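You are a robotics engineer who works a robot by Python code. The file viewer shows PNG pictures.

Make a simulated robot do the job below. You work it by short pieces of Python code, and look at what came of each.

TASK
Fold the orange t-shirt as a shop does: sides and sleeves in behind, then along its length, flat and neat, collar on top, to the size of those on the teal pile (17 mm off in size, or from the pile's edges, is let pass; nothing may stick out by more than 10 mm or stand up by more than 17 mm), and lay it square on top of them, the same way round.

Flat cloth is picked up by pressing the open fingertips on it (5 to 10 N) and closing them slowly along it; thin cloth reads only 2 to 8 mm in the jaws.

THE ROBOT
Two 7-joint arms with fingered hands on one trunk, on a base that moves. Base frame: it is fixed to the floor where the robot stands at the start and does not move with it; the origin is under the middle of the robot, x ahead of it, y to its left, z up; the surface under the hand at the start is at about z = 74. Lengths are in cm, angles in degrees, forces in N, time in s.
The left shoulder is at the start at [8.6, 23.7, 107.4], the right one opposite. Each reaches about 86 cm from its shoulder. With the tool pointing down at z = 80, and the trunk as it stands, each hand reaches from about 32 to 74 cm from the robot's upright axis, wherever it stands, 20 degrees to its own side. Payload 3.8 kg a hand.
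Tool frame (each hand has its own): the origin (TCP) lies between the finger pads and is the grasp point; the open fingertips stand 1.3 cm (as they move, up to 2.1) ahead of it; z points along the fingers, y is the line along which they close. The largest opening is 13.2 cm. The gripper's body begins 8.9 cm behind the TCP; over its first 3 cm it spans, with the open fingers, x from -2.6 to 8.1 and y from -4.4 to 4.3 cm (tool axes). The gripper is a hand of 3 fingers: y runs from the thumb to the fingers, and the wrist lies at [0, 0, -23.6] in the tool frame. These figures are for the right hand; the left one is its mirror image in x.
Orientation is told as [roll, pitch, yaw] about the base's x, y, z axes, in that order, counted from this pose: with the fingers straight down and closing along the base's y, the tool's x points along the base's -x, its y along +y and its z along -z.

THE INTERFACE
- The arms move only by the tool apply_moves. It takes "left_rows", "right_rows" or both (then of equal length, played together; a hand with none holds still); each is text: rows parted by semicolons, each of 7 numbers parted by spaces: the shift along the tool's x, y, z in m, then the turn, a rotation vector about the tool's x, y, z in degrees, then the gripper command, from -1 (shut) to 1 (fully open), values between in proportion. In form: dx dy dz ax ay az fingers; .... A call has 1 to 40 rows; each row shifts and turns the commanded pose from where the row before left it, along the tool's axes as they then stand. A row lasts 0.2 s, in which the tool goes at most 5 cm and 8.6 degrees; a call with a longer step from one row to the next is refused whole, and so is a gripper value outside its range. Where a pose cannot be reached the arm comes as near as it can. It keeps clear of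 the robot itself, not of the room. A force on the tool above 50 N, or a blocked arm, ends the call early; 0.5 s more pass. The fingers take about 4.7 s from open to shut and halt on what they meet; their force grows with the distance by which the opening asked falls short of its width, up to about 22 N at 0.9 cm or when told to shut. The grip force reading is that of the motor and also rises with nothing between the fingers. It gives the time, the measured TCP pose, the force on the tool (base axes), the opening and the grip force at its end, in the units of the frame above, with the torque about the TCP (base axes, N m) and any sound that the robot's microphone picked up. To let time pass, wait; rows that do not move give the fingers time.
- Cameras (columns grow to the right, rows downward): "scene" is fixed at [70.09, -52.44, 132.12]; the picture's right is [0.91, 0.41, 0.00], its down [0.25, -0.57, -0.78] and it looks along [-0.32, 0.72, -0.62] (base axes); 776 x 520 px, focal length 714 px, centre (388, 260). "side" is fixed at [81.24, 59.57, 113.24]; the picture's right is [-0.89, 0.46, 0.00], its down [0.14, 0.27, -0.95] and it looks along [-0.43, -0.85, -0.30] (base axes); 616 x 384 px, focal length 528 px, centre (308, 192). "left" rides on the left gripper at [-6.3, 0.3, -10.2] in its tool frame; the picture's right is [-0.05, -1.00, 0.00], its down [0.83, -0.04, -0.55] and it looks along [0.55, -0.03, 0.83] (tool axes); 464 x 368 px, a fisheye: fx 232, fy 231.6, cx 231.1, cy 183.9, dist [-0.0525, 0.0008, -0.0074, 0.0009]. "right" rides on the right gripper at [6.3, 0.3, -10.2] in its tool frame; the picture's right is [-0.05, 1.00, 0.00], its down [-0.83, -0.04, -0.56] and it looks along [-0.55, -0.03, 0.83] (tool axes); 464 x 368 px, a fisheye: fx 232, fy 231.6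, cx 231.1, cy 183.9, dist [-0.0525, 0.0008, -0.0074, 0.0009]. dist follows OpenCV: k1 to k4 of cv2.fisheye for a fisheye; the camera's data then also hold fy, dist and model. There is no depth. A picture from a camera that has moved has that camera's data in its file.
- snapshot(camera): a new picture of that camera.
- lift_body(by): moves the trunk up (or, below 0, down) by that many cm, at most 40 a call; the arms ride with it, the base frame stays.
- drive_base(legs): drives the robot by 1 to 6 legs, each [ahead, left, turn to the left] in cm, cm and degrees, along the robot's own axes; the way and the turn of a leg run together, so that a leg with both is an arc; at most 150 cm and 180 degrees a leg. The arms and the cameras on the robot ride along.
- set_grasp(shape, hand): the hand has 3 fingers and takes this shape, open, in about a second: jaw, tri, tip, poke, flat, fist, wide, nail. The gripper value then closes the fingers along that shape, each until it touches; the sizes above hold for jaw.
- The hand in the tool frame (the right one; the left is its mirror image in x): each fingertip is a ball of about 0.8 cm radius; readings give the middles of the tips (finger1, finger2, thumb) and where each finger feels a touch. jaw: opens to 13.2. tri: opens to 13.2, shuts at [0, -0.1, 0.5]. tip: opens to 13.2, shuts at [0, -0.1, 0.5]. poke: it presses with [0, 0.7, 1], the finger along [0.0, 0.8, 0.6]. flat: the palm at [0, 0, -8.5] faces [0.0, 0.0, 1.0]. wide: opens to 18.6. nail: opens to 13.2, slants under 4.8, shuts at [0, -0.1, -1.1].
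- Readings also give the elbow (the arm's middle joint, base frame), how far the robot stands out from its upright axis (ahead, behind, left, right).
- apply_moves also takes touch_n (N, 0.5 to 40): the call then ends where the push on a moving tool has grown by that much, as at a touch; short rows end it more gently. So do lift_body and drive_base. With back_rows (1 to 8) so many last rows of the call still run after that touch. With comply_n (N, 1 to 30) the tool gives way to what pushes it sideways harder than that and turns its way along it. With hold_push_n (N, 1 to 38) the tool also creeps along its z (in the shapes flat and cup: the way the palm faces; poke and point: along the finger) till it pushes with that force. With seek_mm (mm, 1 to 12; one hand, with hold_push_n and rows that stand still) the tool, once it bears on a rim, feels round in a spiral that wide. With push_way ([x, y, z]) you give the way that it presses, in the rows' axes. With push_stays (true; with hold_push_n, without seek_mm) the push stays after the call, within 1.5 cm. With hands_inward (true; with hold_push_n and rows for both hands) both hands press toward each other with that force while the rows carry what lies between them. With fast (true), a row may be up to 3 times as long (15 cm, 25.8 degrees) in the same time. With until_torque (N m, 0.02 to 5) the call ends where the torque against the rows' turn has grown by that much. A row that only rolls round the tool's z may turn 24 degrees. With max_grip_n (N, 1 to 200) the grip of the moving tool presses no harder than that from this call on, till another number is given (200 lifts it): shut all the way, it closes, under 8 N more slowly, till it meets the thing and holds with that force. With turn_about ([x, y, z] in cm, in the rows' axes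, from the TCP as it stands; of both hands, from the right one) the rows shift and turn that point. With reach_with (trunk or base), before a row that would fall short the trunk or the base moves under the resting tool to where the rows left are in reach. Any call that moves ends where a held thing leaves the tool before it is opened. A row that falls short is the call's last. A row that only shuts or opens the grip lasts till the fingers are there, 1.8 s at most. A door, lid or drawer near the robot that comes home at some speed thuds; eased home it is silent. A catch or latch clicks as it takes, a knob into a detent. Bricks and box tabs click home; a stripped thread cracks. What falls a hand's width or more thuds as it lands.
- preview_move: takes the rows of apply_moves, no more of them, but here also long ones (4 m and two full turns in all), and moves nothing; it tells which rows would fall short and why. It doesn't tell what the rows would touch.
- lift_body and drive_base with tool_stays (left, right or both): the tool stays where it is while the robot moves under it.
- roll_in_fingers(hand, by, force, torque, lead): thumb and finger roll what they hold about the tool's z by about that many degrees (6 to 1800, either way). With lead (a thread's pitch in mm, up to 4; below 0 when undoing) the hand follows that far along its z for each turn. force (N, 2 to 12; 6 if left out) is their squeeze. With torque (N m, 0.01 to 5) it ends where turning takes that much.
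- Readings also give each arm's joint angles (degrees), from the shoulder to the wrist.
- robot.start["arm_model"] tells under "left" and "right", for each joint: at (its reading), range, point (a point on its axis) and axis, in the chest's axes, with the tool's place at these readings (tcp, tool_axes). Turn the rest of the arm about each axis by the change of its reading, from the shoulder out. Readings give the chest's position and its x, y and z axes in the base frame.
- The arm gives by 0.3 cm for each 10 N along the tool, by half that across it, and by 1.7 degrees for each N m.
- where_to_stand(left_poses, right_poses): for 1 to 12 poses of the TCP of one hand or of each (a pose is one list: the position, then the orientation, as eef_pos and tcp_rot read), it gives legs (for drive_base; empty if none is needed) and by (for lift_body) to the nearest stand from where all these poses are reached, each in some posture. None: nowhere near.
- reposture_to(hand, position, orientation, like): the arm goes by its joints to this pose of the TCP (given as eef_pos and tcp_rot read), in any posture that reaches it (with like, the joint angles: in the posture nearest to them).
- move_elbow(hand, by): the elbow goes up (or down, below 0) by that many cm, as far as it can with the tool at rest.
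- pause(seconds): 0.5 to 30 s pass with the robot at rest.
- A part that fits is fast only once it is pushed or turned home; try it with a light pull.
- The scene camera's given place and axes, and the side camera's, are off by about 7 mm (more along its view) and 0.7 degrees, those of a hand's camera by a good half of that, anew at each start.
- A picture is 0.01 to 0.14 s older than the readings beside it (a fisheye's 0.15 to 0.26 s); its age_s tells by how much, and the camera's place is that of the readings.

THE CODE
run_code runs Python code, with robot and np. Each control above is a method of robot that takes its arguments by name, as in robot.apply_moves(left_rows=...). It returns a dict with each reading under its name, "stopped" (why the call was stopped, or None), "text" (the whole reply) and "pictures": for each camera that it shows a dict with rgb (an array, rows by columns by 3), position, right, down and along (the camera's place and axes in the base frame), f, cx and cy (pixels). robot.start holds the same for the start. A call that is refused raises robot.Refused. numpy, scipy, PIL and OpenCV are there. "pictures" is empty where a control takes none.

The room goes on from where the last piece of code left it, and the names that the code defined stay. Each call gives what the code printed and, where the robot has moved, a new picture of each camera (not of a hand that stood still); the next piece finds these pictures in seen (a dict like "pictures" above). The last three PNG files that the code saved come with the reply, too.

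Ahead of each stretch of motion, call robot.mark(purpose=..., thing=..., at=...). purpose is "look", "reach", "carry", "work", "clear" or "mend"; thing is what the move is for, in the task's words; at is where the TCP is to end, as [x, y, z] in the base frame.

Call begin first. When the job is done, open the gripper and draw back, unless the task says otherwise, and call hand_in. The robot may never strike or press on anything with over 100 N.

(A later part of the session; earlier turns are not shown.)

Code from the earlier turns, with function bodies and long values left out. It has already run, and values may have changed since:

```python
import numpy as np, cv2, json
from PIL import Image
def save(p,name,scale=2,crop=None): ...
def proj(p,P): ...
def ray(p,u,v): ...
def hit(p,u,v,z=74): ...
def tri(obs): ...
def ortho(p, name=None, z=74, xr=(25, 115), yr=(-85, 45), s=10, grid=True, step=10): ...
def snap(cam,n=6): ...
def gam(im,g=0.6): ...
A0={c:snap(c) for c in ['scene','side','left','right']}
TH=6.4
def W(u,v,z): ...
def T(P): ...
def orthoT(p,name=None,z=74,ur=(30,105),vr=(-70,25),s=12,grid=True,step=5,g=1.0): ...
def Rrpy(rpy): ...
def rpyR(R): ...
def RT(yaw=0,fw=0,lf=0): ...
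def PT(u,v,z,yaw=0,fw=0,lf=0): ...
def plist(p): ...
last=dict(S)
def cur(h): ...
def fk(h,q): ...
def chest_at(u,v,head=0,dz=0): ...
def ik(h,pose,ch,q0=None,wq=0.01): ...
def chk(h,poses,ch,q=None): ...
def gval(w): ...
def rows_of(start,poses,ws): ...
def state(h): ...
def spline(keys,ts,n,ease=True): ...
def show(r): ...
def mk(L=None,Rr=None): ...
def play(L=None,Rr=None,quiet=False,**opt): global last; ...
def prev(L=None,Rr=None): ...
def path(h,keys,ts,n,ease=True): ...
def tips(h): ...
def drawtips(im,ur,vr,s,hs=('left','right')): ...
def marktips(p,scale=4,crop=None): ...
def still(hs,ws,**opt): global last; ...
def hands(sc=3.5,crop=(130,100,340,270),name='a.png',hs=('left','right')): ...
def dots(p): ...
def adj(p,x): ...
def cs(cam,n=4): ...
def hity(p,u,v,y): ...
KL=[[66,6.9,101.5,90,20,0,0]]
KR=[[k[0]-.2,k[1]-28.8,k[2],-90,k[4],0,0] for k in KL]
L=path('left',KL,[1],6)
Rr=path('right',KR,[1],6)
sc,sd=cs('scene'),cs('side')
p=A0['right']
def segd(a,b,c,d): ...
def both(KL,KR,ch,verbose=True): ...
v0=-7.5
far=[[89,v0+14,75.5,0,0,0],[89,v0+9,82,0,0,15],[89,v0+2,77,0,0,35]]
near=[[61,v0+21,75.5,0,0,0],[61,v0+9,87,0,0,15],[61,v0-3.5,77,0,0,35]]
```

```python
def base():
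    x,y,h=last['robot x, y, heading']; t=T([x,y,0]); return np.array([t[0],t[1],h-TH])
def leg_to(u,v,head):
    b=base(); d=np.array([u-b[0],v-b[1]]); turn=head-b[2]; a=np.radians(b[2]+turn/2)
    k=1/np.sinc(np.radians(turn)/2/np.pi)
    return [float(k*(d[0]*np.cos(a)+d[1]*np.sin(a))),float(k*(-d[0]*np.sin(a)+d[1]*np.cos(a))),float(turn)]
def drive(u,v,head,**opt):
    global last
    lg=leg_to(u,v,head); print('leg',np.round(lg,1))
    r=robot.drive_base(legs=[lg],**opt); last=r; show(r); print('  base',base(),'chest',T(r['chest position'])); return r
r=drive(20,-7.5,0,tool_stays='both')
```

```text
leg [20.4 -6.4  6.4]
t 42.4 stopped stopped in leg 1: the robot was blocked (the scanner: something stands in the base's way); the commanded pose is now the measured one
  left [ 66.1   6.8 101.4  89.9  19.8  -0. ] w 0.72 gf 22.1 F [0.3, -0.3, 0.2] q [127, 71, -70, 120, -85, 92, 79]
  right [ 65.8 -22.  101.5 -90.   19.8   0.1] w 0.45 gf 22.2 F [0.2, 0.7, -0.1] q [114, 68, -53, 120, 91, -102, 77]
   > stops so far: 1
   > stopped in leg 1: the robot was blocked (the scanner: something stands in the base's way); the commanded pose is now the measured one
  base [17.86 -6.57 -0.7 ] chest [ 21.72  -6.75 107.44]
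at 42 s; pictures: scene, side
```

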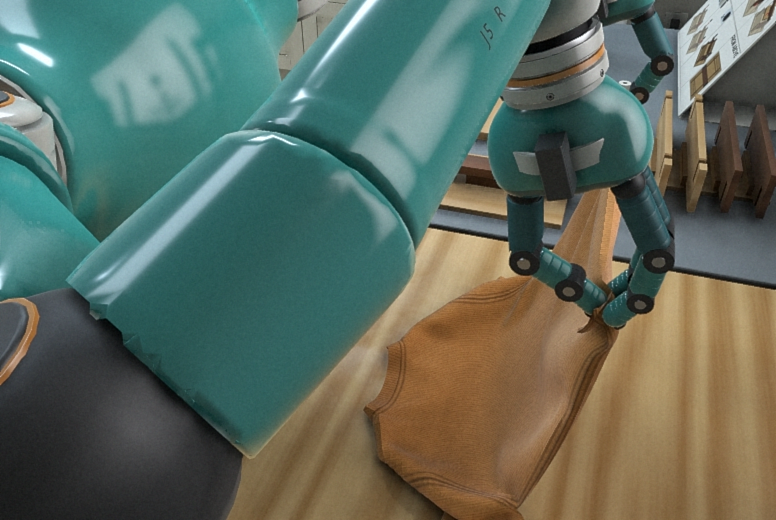

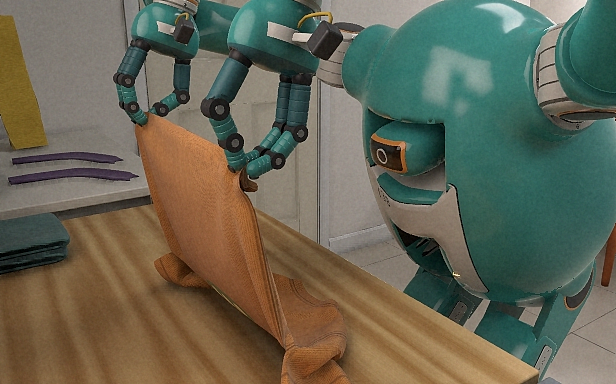

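```python
KL=[[73.5,6.8,93.5,90,13,0,0],[80.5,6.8,85,90,6,0,0],[85,6.8,79.5,90,2,0,0],[86.8,6.8,76.8,90,0,0,0]]
KR=[[k[0]-.3,k[1]-28.8,k[2],-90,k[4],0,0] for k in KL]
ts=[11,22,29,33.5]
L=path('left',KL,ts,17); Rr=path('right',KR,ts,17)
p=robot.preview_move(**mk(L,Rr)); print(p['text'][:300])
if 'every row is in reach' in p['text']: r=play(L,Rr)
```

```text
every row is in reach
left fingertips at the last pose, as now bent (base frame): [[84.7, 17.5, 76.5], [85.0, 15.2, 76.5], [86.1, 16.5, 76.7]]
right fingertips at the last pose, as now bent (base frame): [[89.0, -11.0, 76.4], [89.3, -13.3, 76.4], [87.9, -12.3, 76.6]]
t 46.3 stopped None
  left [86.8  6.8 76.8 89.9  0.3 -0.2] w 0.72 gf 22.3 F [-0.3, -0.6, 0.2] q [108, 30, -78, 32, -88, 82, 26]
  right [ 86.4 -22.   76.8 -90.1   0.1  -0. ] w 0.45 gf 21.9 F [0.0, 0.3, 0.0] q [105, 28, -66, 30, 80, -85, 24]
   > stops so far: 1
at 46 s; pictures: scene, right, left, side
```

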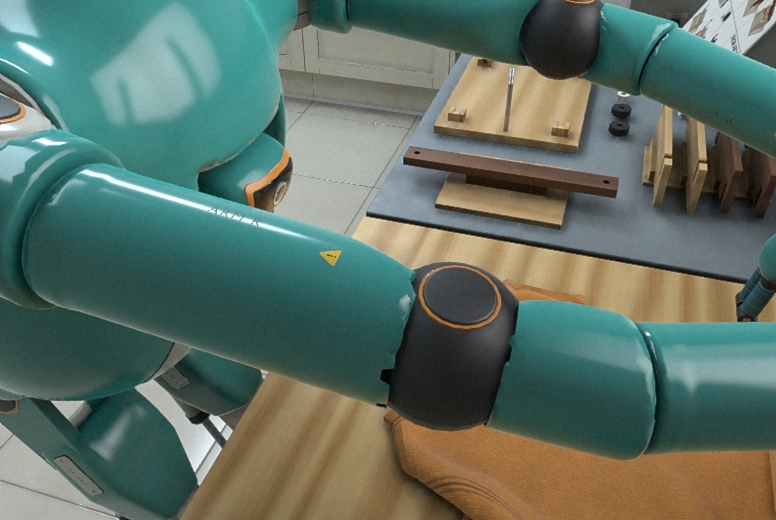

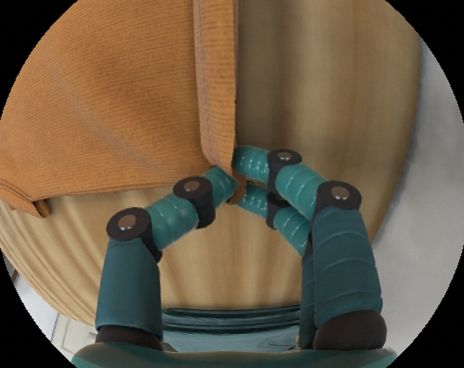

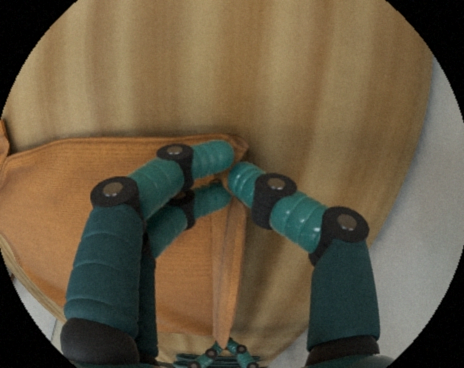

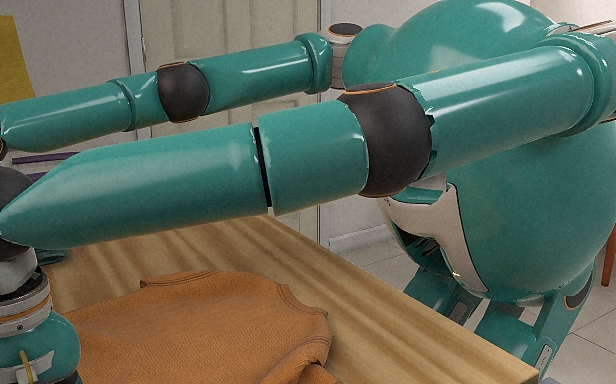

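```python
robot.mark(purpose='clear',thing='hem of the orange t-shirt',at=[float(x) for x in W(86,-22,90)])
KL=[[88.8,6.8,76.9,90,3,0,4.0],[90,6.8,78,90,7,0,5.5],[88,6.8,84,90,7,0,6],[84,6.8,90,90,5,0,6]]
KR=[[k[0]-.3,k[1]-28.8,k[2],-90,k[4],0,k[6]] for k in KL]
ts=[8,11,15,19]
L=path('left',KL,ts,19,ease=False); Rr=path('right',KR,ts,19,ease=False)
p=robot.preview_move(**mk(L,Rr)); print(p['text'][:100])
if 'every row is in reach' in p['text']: r=play(L,Rr)
```

```text
every row is in reach
left fingertips at the last pose, as now bent (base frame): [[82.0, 17.2, 89.7
t 50.6 stopped None
  left [84.1  6.8 90.  90.   4.8  0.2] w 5.91 gf 0.1 F [0.2, -0.1, 0.3] q [118, 46, -79, 61, -86, 88, 42]
  right [ 83.8 -22.1  90.  -89.8   5.   -0.2] w 5.94 gf 0.1 F [0.3, 0.2, 0.1] q [111, 44, -65, 60, 83, -95, 40]
   > stops so far: 1
at 51 s; pictures: scene, right, left, side
```

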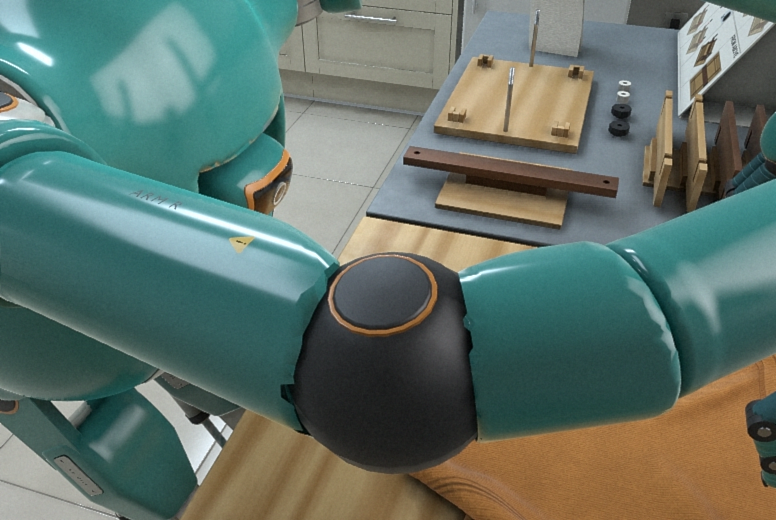

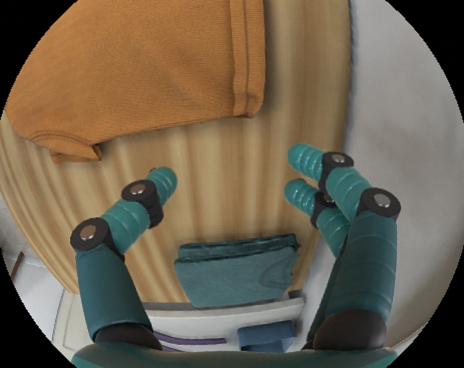

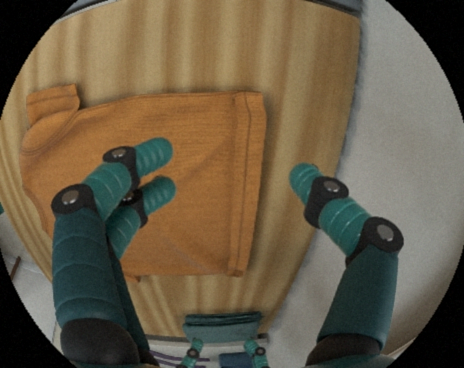

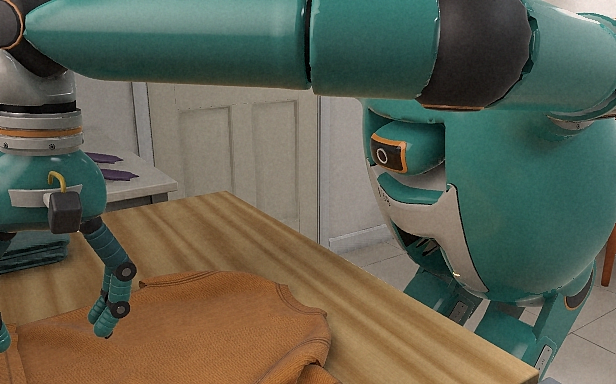

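```python
B={c:cs(c,6) for c in ('left','right','side')}
a=orthoT(B['left'],ur=(42,95),vr=(-35,22),s=13,z=74.6); b=orthoT(B['right'],ur=(42,95),vr=(-35,22),s=13,z=74.6)
Image.fromarray(np.hstack([a,b])).save('a.png')
a=cv2.resize(B['right']['rgb'][30:140,200:290],None,fx=7,fy=7,interpolation=cv2.INTER_CUBIC); b=cv2.resize(B['left']['rgb'][75:185,205:295],None,fx=7,fy=7,interpolation=cv2.INTER_CUBIC)
Image.fromarray(np.hstack([b,a])).save('b.png')
a=orthoT(B['right'],ur=(70,103),vr=(-68,-36),s=22,z=77.5,g=.6,step=2)
b=cv2.resize(gam(B['right']['rgb'][220:324,160:320]),None,fx=7,fy=7,interpolation=cv2.INTER_CUBIC)[:726]
Image.fromarray(np.hstack([a,b])).save('c.png')
```

```text
at 51 s; pictures: a.png, b.png, c.png
```

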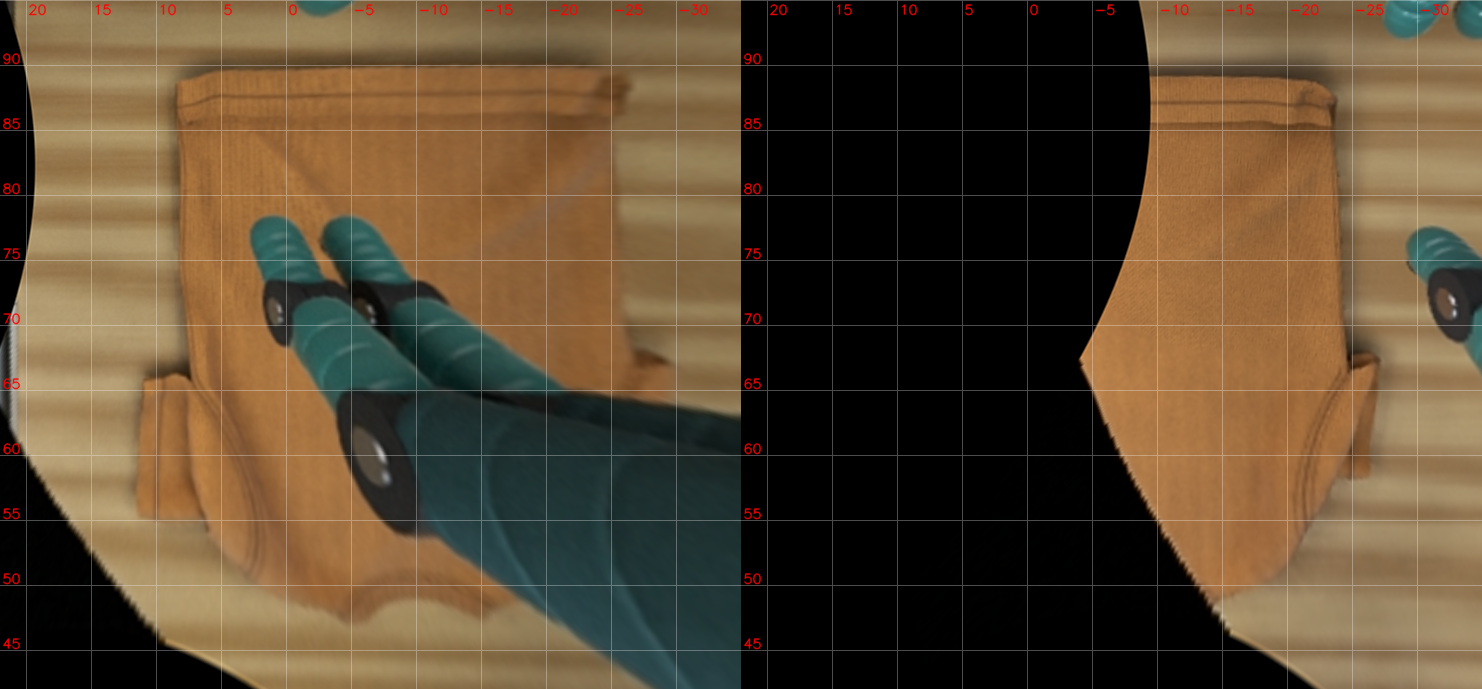

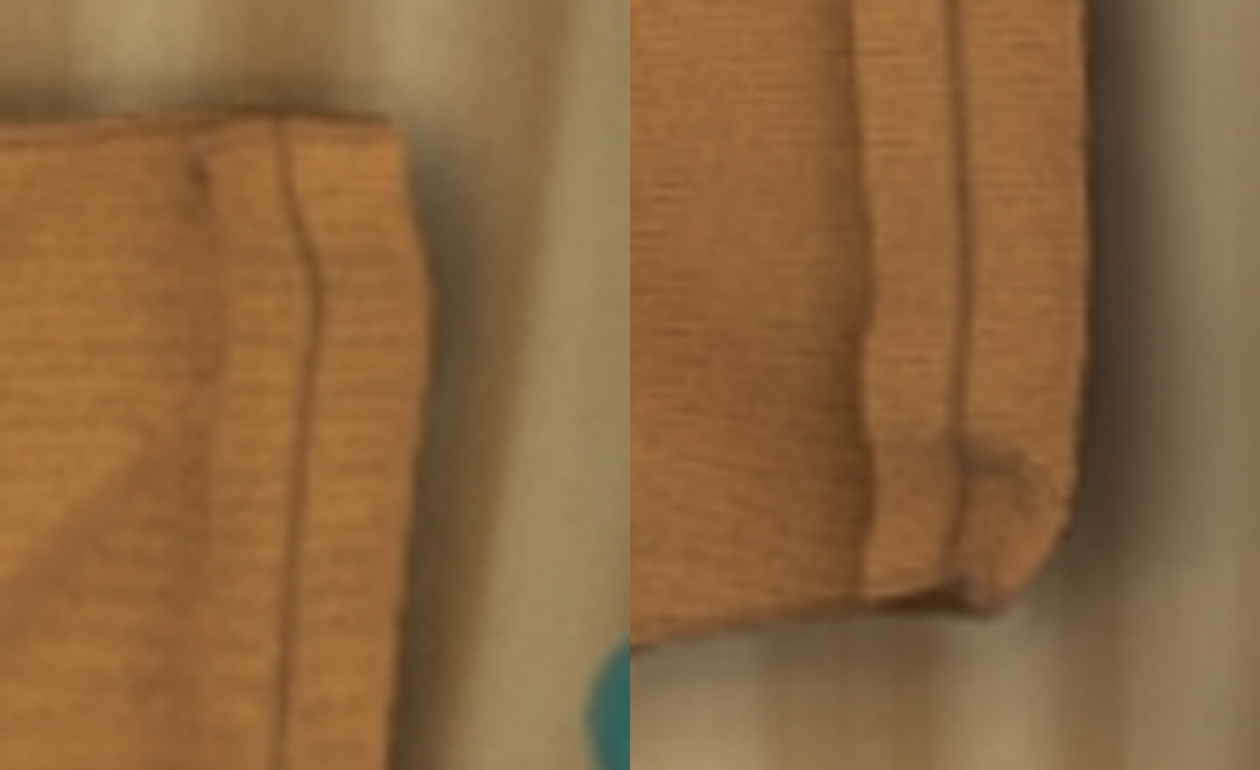

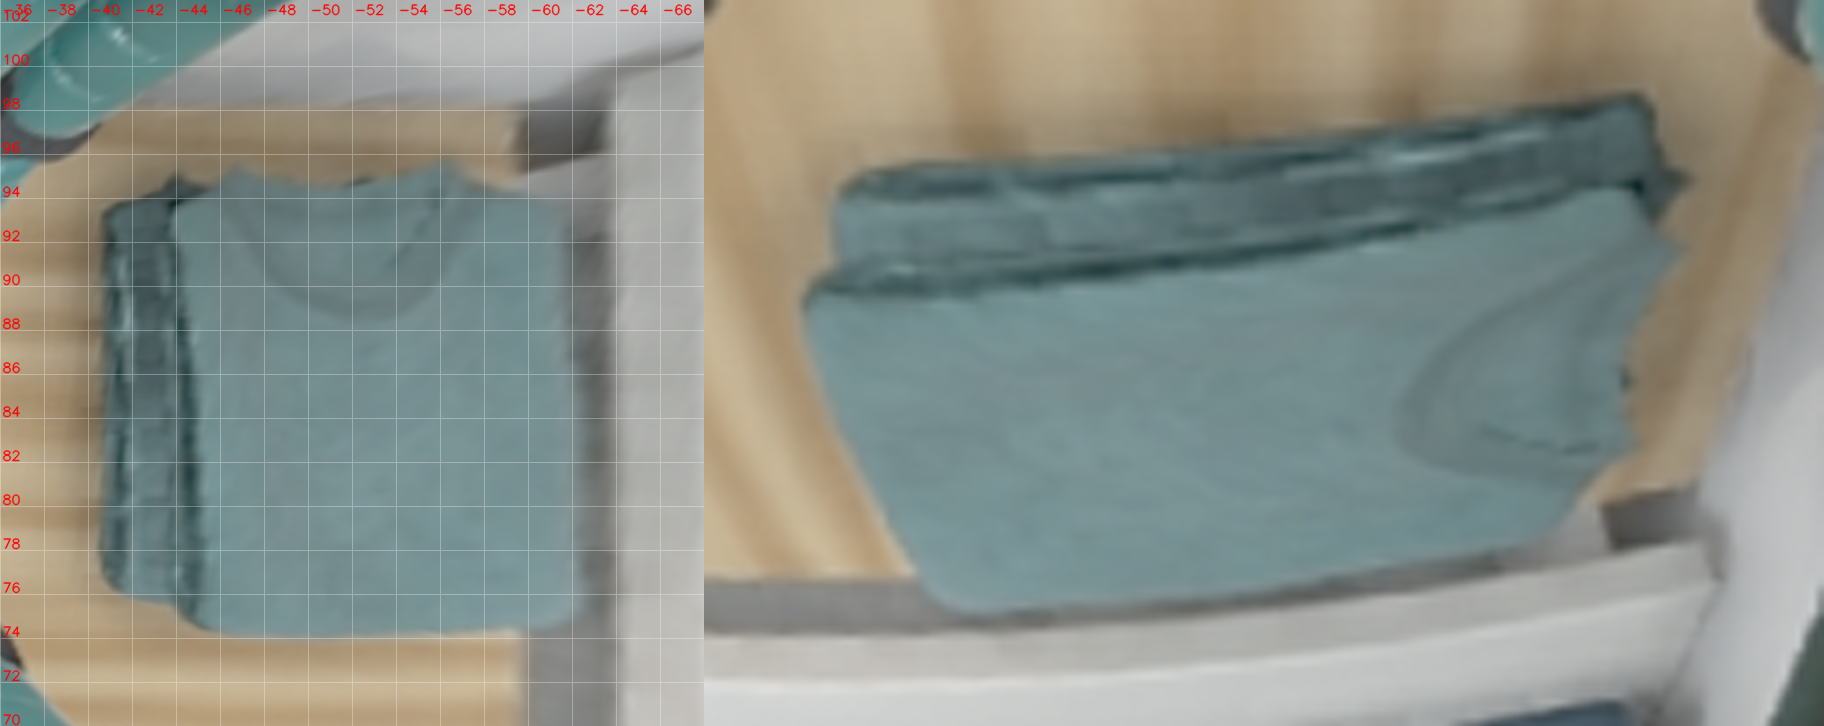

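```python
robot.mark(purpose='mend',thing='turned-back hem of the orange t-shirt',at=[float(x) for x in W(84.5,-19,75.6)])
def spread_keys(un,v,z,yaw,dlt,ws,back=1.0):
    K=[]
    for i,w in enumerate(ws):
        d=w+1.6; t=np.degrees(np.arcsin(dlt/d))
        K.append([un+d/2-back*i/(len(ws)-1)-1.3*np.sin(np.radians(t)),v,z,yaw,t,0,w])
    return np.array(K)
ws=np.linspace(1.5,9.5,19)
SL=spread_keys(83.2,3.8,75.7,90,0.12,ws); SR=spread_keys(82.9,-19.2,75.8,-90,0.38,ws)
print(SL[[0,-1]],SR[[0,-1]])
print(robot.preview_move(**mk(SL,SR))['text'][:300])
kl=SL[0].copy(); kl[2]=76.8; kr=SR[0].copy(); kr[2]=76.9
L=path('left',[kl],[1],11); Rr=path('right',[kr],[1],11)
r=play(L,Rr)
r=still(('left','right'),[1.5]*8,hold_push_n=4)
print([l for l in r['text'].split('\n') if 'finger' in l or 'feel' in l or 'torque' in l])
```

```text
[[84.7   3.8  75.7  90.    2.22  0.    1.5 ]
 [87.74  3.8  75.7  90.    0.62  0.    9.5 ]] [[ 84.29 -19.2   75.8  -90.     7.04   0.     1.5 ]
 [ 87.41 -19.2   75.8  -90.     1.96   0.     9.5 ]]
left hand would fall short: row 19 (row 19: the arm is stretched; short by 0.4 cm and 0.0 degrees; the last pose is in reach with the trunk moved by -5.0 cm; with reach_with the robot looks for a place from which the rows are in reach)
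left fingertips at the last pose, as now bent (base frame): [[82
t 53.2 stopped None
  left [84.7  3.7 76.8 90.   2.4  0. ] w 1.53 gf 0.0 F [0.1, 0.0, 0.3] q [108, 34, -81, 49, -89, 79, 39]
  right [ 84.2 -19.1  76.8 -90.    6.7   0. ] w 1.65 gf 0.0 F [0.4, 0.1, 0.0] q [102, 37, -69, 58, 77, -81, 42]
   > stops so far: 1
t 55.1 stopped None
  left [84.7  3.8 75.7 90.   2.4  0. ] w 1.41 gf 0.0 F [0.3, 0.2, 3.0] q [107, 34, -81, 48, -90, 78, 38]
  right [ 84.4 -19.1  75.6 -90.    6.7   0. ] w 1.56 gf 0.0 F [0.0, -0.2, 1.6] q [101, 36, -69, 56, 77, -80, 41]
   > stops so far: 1
['left_torque: [0.01, 0.07, 0.01]', 'left_fingertips: [[-1.24, 1.64, 0.52], [1.25, 1.6, 0.58], [0.01, -1.67, 0.45]]', 'right_torque: [-0.03, 0.09, -0.01]', 'right_fingertips: [[1.18, 1.56, 0.52], [-1.24, 1.56, 0.54], [0.02, -1.72, 0.42]]']
at 55 s; pictures: scene, right, left, side
```

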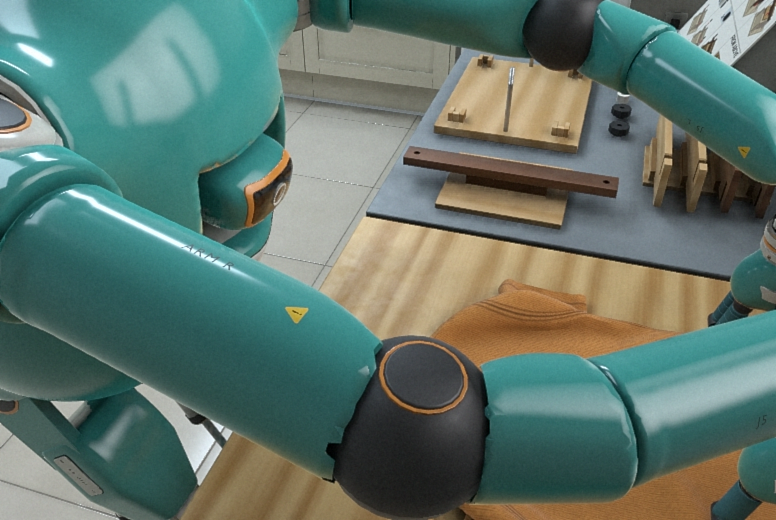

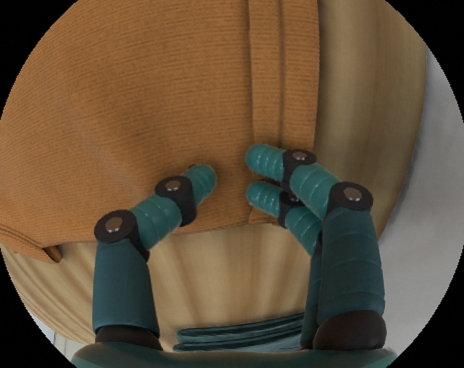

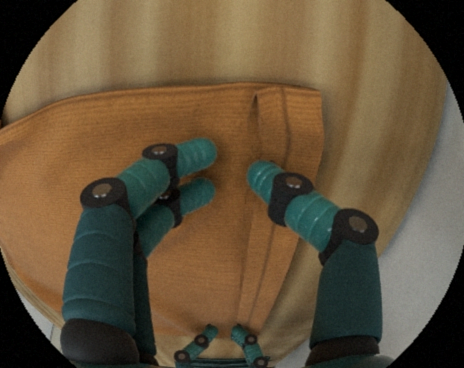

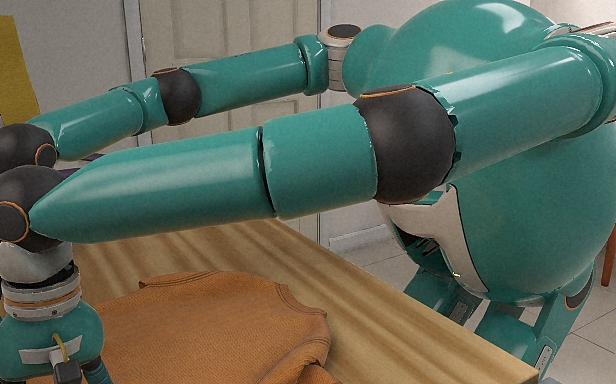

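```python
ws=np.linspace(1.5,9.5,19)
SL=spread_keys(83.2,3.8,state('left')[2],90,0.12,ws,back=1.6); SR=spread_keys(82.9,-19.1,state('right')[2],-90,0.38,ws,back=1.6)
r=play(SL[:10],SR[:10],hold_push_n=4)
print([l for l in r['text'].split('\n') if 'finger' in l or 'feel' in l or 'torque' in l])
```

```text
t 57.8 stopped None
  left [85.9  3.8 75.6 90.   0.5  0. ] w 5.52 gf 0.0 F [0.5, -0.4, 2.2] q [108, 28, -80, 34, -88, 80, 30]
  right [ 85.5 -19.1  75.5 -90.1   2.9   0.2] w 5.55 gf 9.3 F [-0.6, -0.2, 3.5] q [103, 30, -68, 42, 79, -82, 33]
   > stops so far: 1
['left_torque: [0.0, 0.06, 0.01]', 'left_fingertips: [[-1.19, 3.39, 0.52], [1.19, 3.56, 0.46], [-0.02, -3.7, 0.34]]', 'right_torque: [-0.02, 0.18, 0.0]', 'right_fingertips: [[1.14, 3.31, 0.54], [-1.2, 3.24, 0.5], [-0.01, -3.98, 0.45]]']
at 58 s; pictures: scene, right, left, side
```

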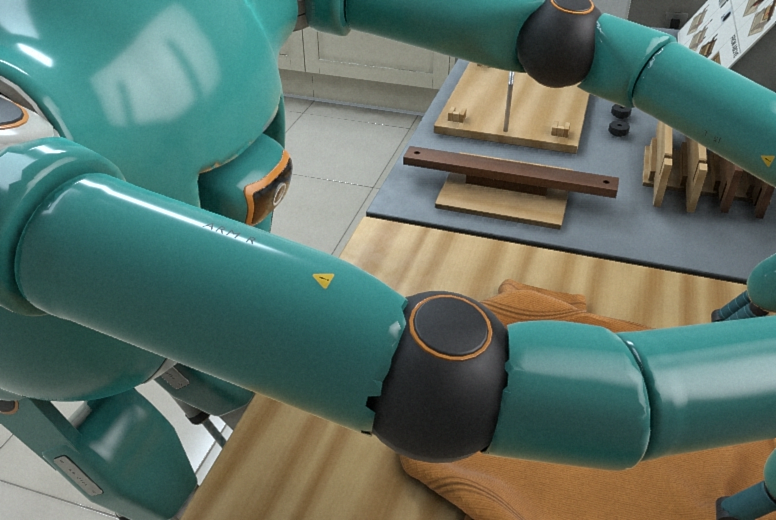

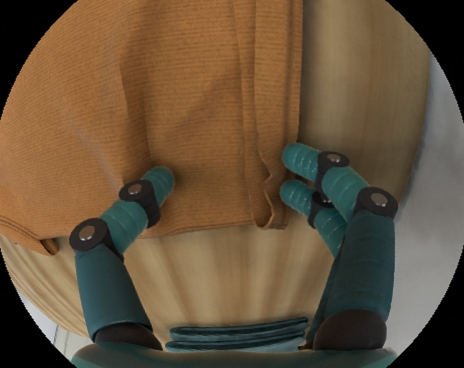

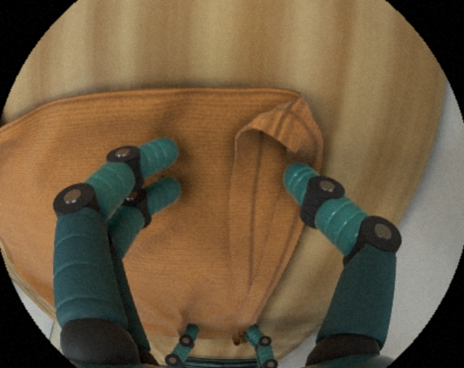

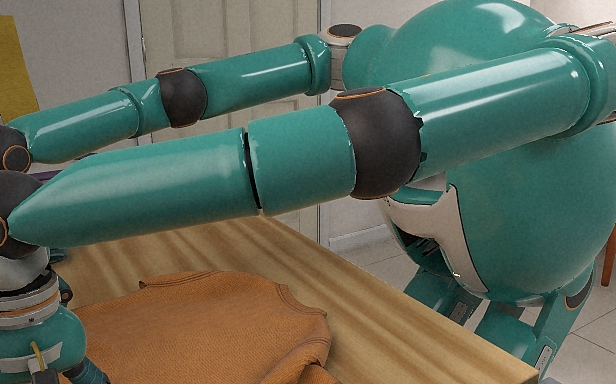

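```python
hands(3.6,(160,60,360,350))
```

```text
at 58 s; pictures: a.png
```

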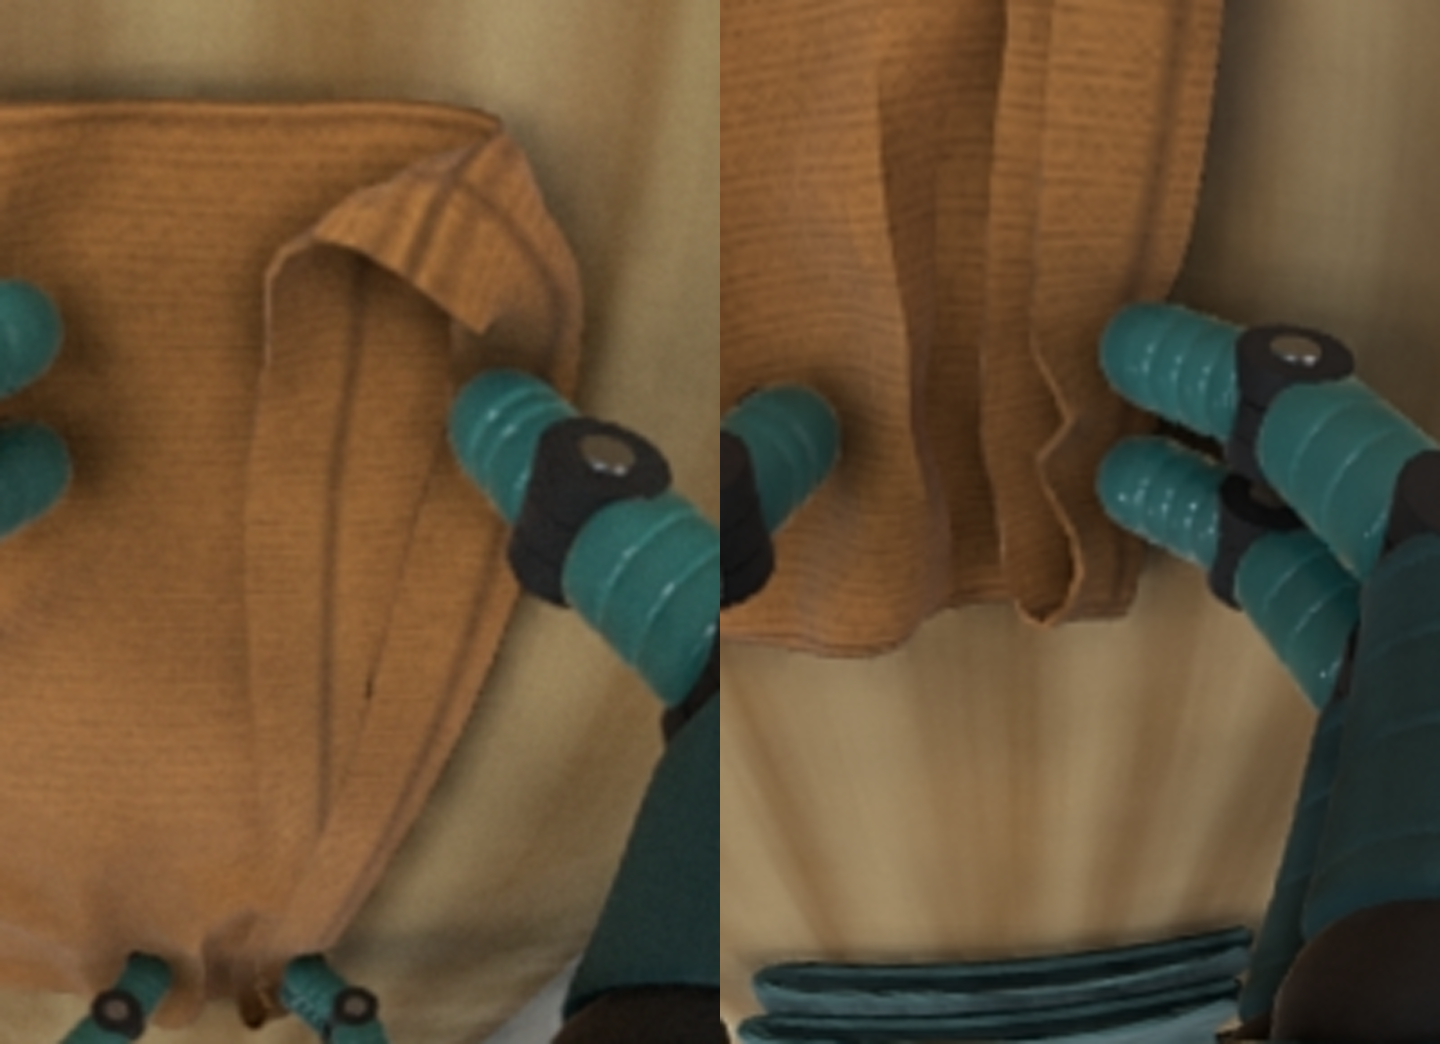

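```python
ws=np.linspace(5.5,11.5,14)
SL=spread_keys(82.35,3.8,state('left')[2],90,0.10,ws,back=1.6); SR=spread_keys(82.0,-19.1,state('right')[2],-90,0.30,ws,back=1.2)
print(SL[-1],SR[-1])
r=play(SL,SR,hold_push_n=4)
hands(3.2,(130,60,380,350))
```

```text
[87.29  3.8  75.56 90.    0.44  0.   11.5 ] [ 87.32 -19.1   75.49 -90.     1.31   0.    11.5 ]
t 61.6 stopped None
  left [87.1  3.8 75.4 90.   0.4 -0.1] w 11.85 gf 0.1 F [0.6, -0.8, 3.5] q [109, 19, -80, 16, -87, 81, 20]
  right [ 87.3 -19.2  75.4 -90.1   1.9  -0. ] w 11.43 gf 0.0 F [0.3, 0.2, 0.0] q [107, 20, -67, 18, 80, -81, 20]
   > stops so far: 1
at 62 s; pictures: scene, right, left, side, a.png
```

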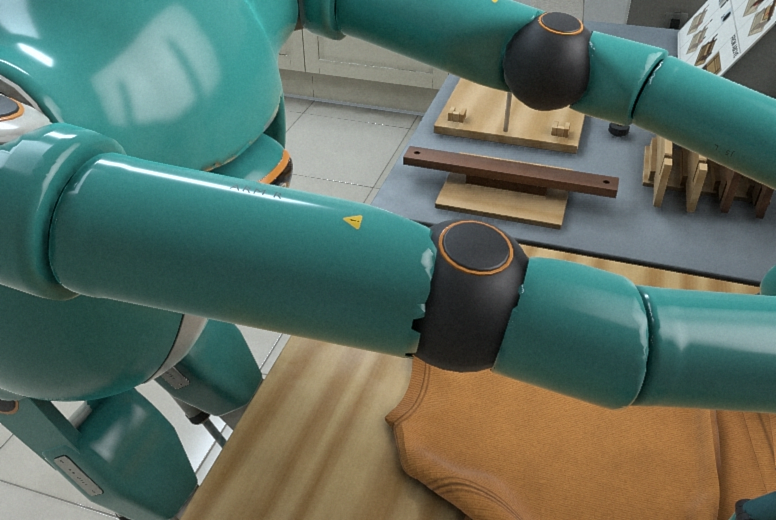

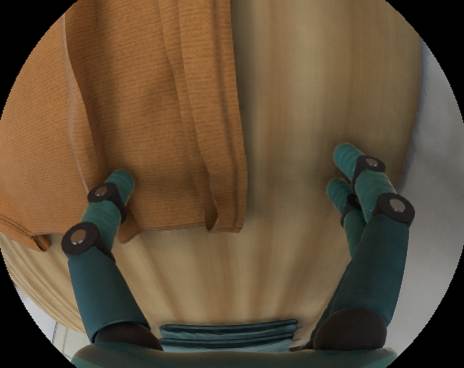

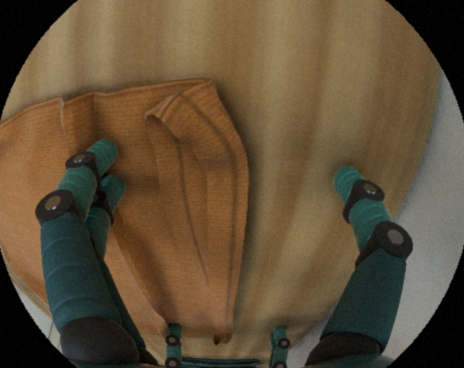

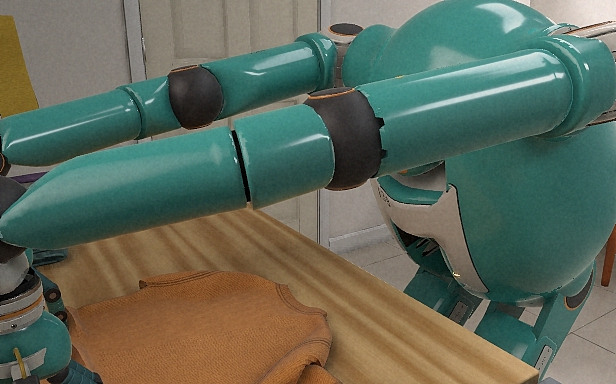

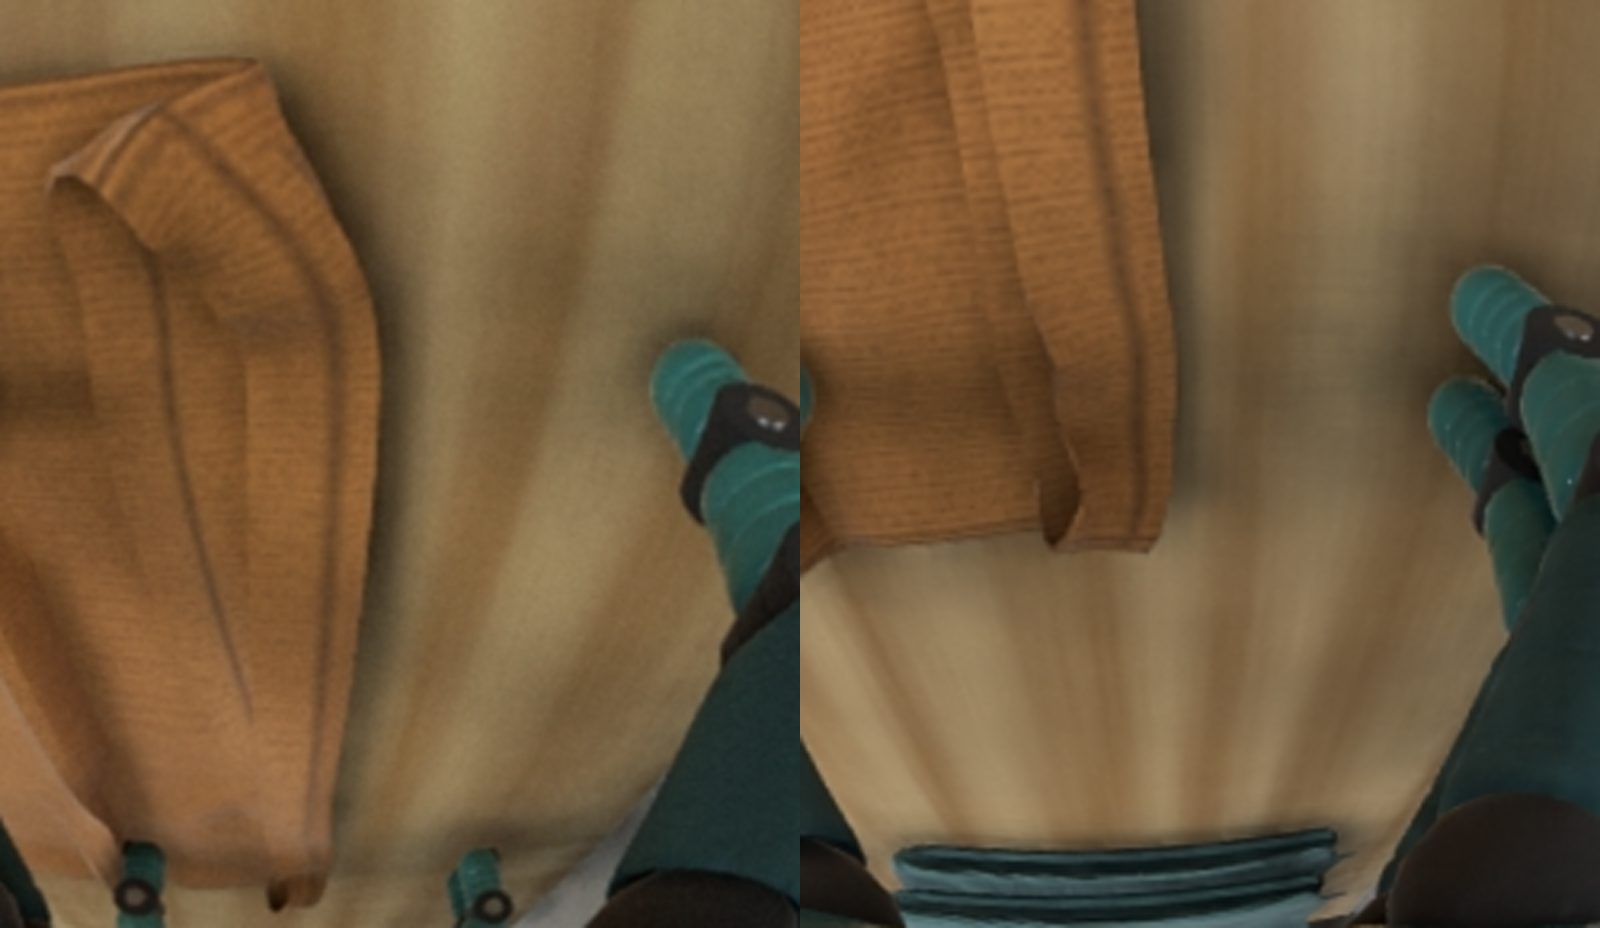

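```python
L=path('left',[[86,4.5,79,90,1,0,11],[84,6,85,90,2,0,8]],[4,10],7); Rr=path('right',[[86,-20,79,-90,1,0,11],[84,-21.5,85,-90,2,0,8]],[4,10],7)
r=play(L,Rr)
C={c:cs(c,6) for c in ('left','right')}
a=orthoT(C['left'],ur=(68,94),vr=(-14,12),s=28,z=74.8,step=2); b=orthoT(C['right'],ur=(68,94),vr=(-32,-6),s=28,z=74.8,step=2)
Image.fromarray(np.hstack([a,b])).save('a.png')
```

```text
t 63.5 stopped None
  left [84.3  6.  84.9 90.1  2.3  0.1] w 8.37 gf 5.2 F [0.0, -0.1, 0.4] q [114, 42, -79, 56, -87, 86, 40]
  right [ 84.1 -21.5  85.  -90.    1.8  -0.2] w 8.25 gf 1.0 F [0.4, 0.2, -0.2] q [108, 39, -63, 54, 81, -94, 36]
   > stops so far: 1
at 63 s; pictures: scene, right, left, side, a.png
```

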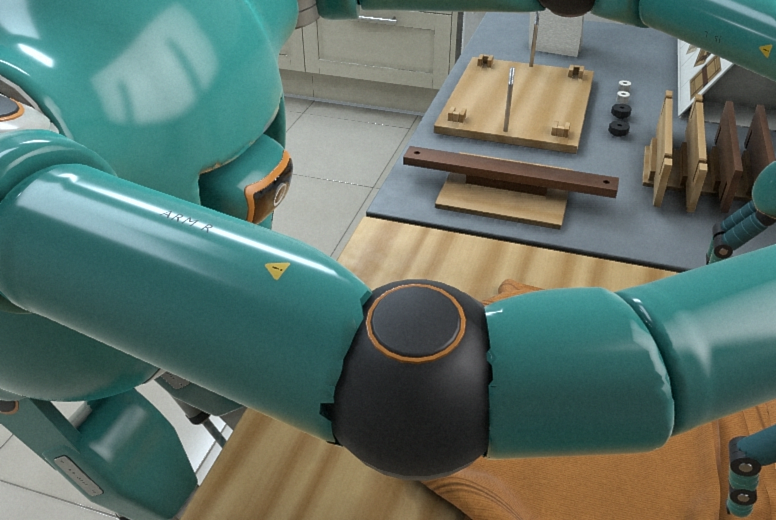

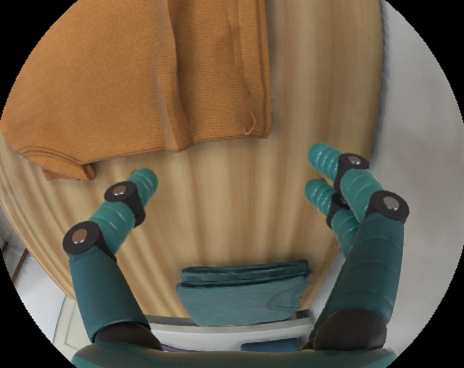

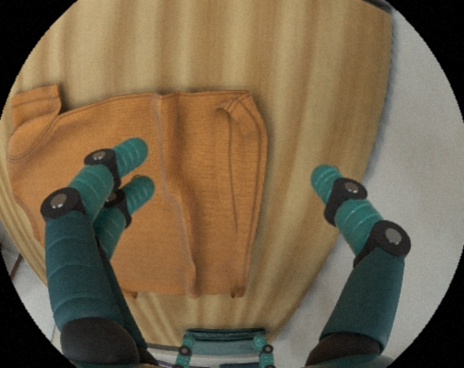

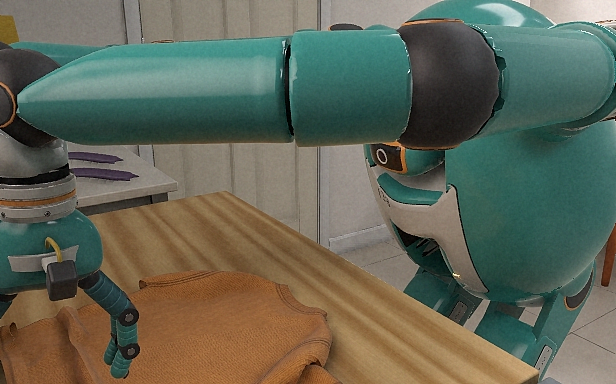

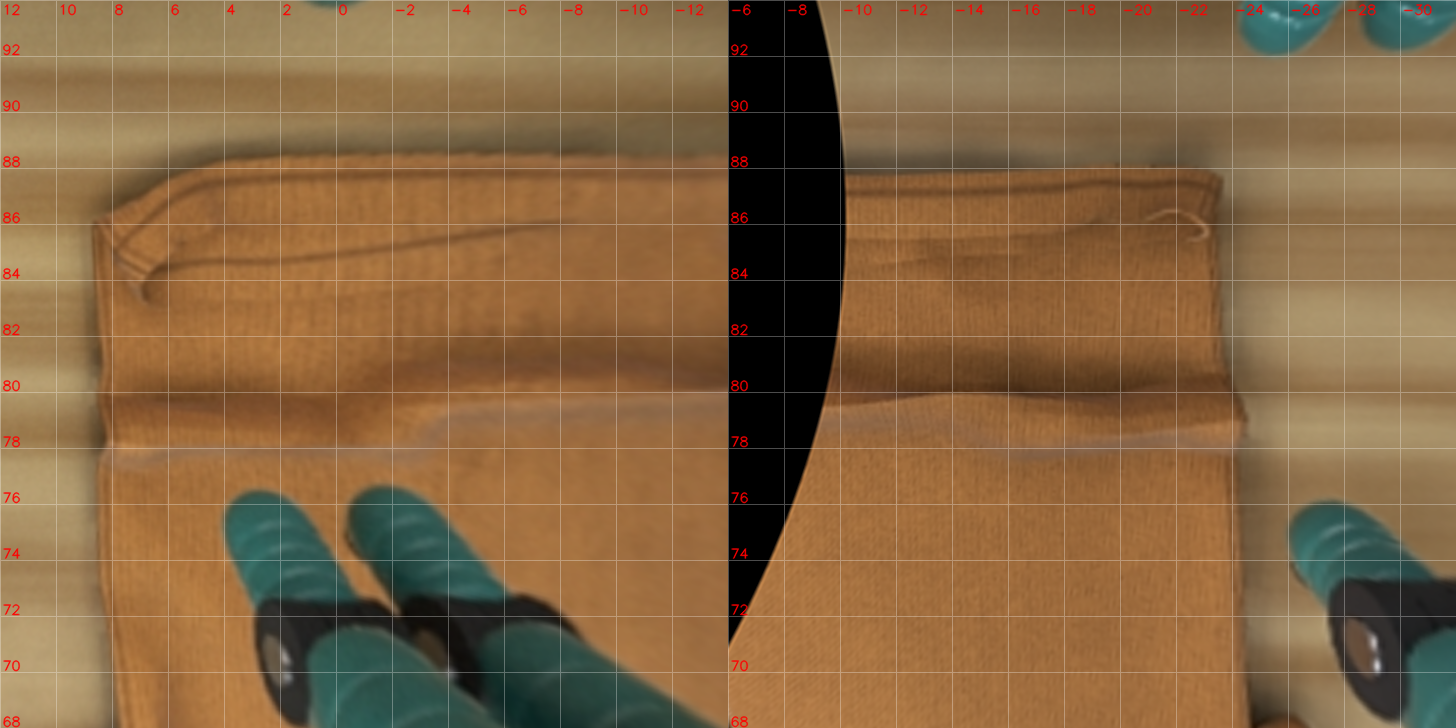

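```python
robot.mark(purpose='mend',thing='turned-back hem of the orange t-shirt',at=[float(x) for x in W(79.4,-21.3,75.5)])
L=path('left',[[79.4,5.9,79.5,90,0,0,3.4],[79.1,5.9,76.2,90,0,0,3.0]],[8,12],12)
Rr=path('right',[[79.7,-21.3,79.5,-90,0,0,3.4],[79.4,-21.3,76.2,-90,0,0,3.0]],[8,12],12)
r=play(L,Rr,quiet=True)
r=still(('left','right'),[3.0]*6,hold_push_n=6)
hands(3,(130,80,350,280))
```

```text
t 68.0 stopped None
  left [79.   5.9 75.5 89.9 -0.1  0. ] w 2.97 gf 0.1 F [-0.1, 0.8, 6.4] q [104, 45, -81, 70, -90, 79, 48]
  right [ 79.4 -21.2  75.5 -90.    0.1   0.2] w 2.94 gf 0.1 F [0.5, -1.0, 7.6] q [97, 42, -65, 67, 79, -87, 44]
   > stops so far: 1
at 68 s; pictures: scene, right, left, side, a.png
```

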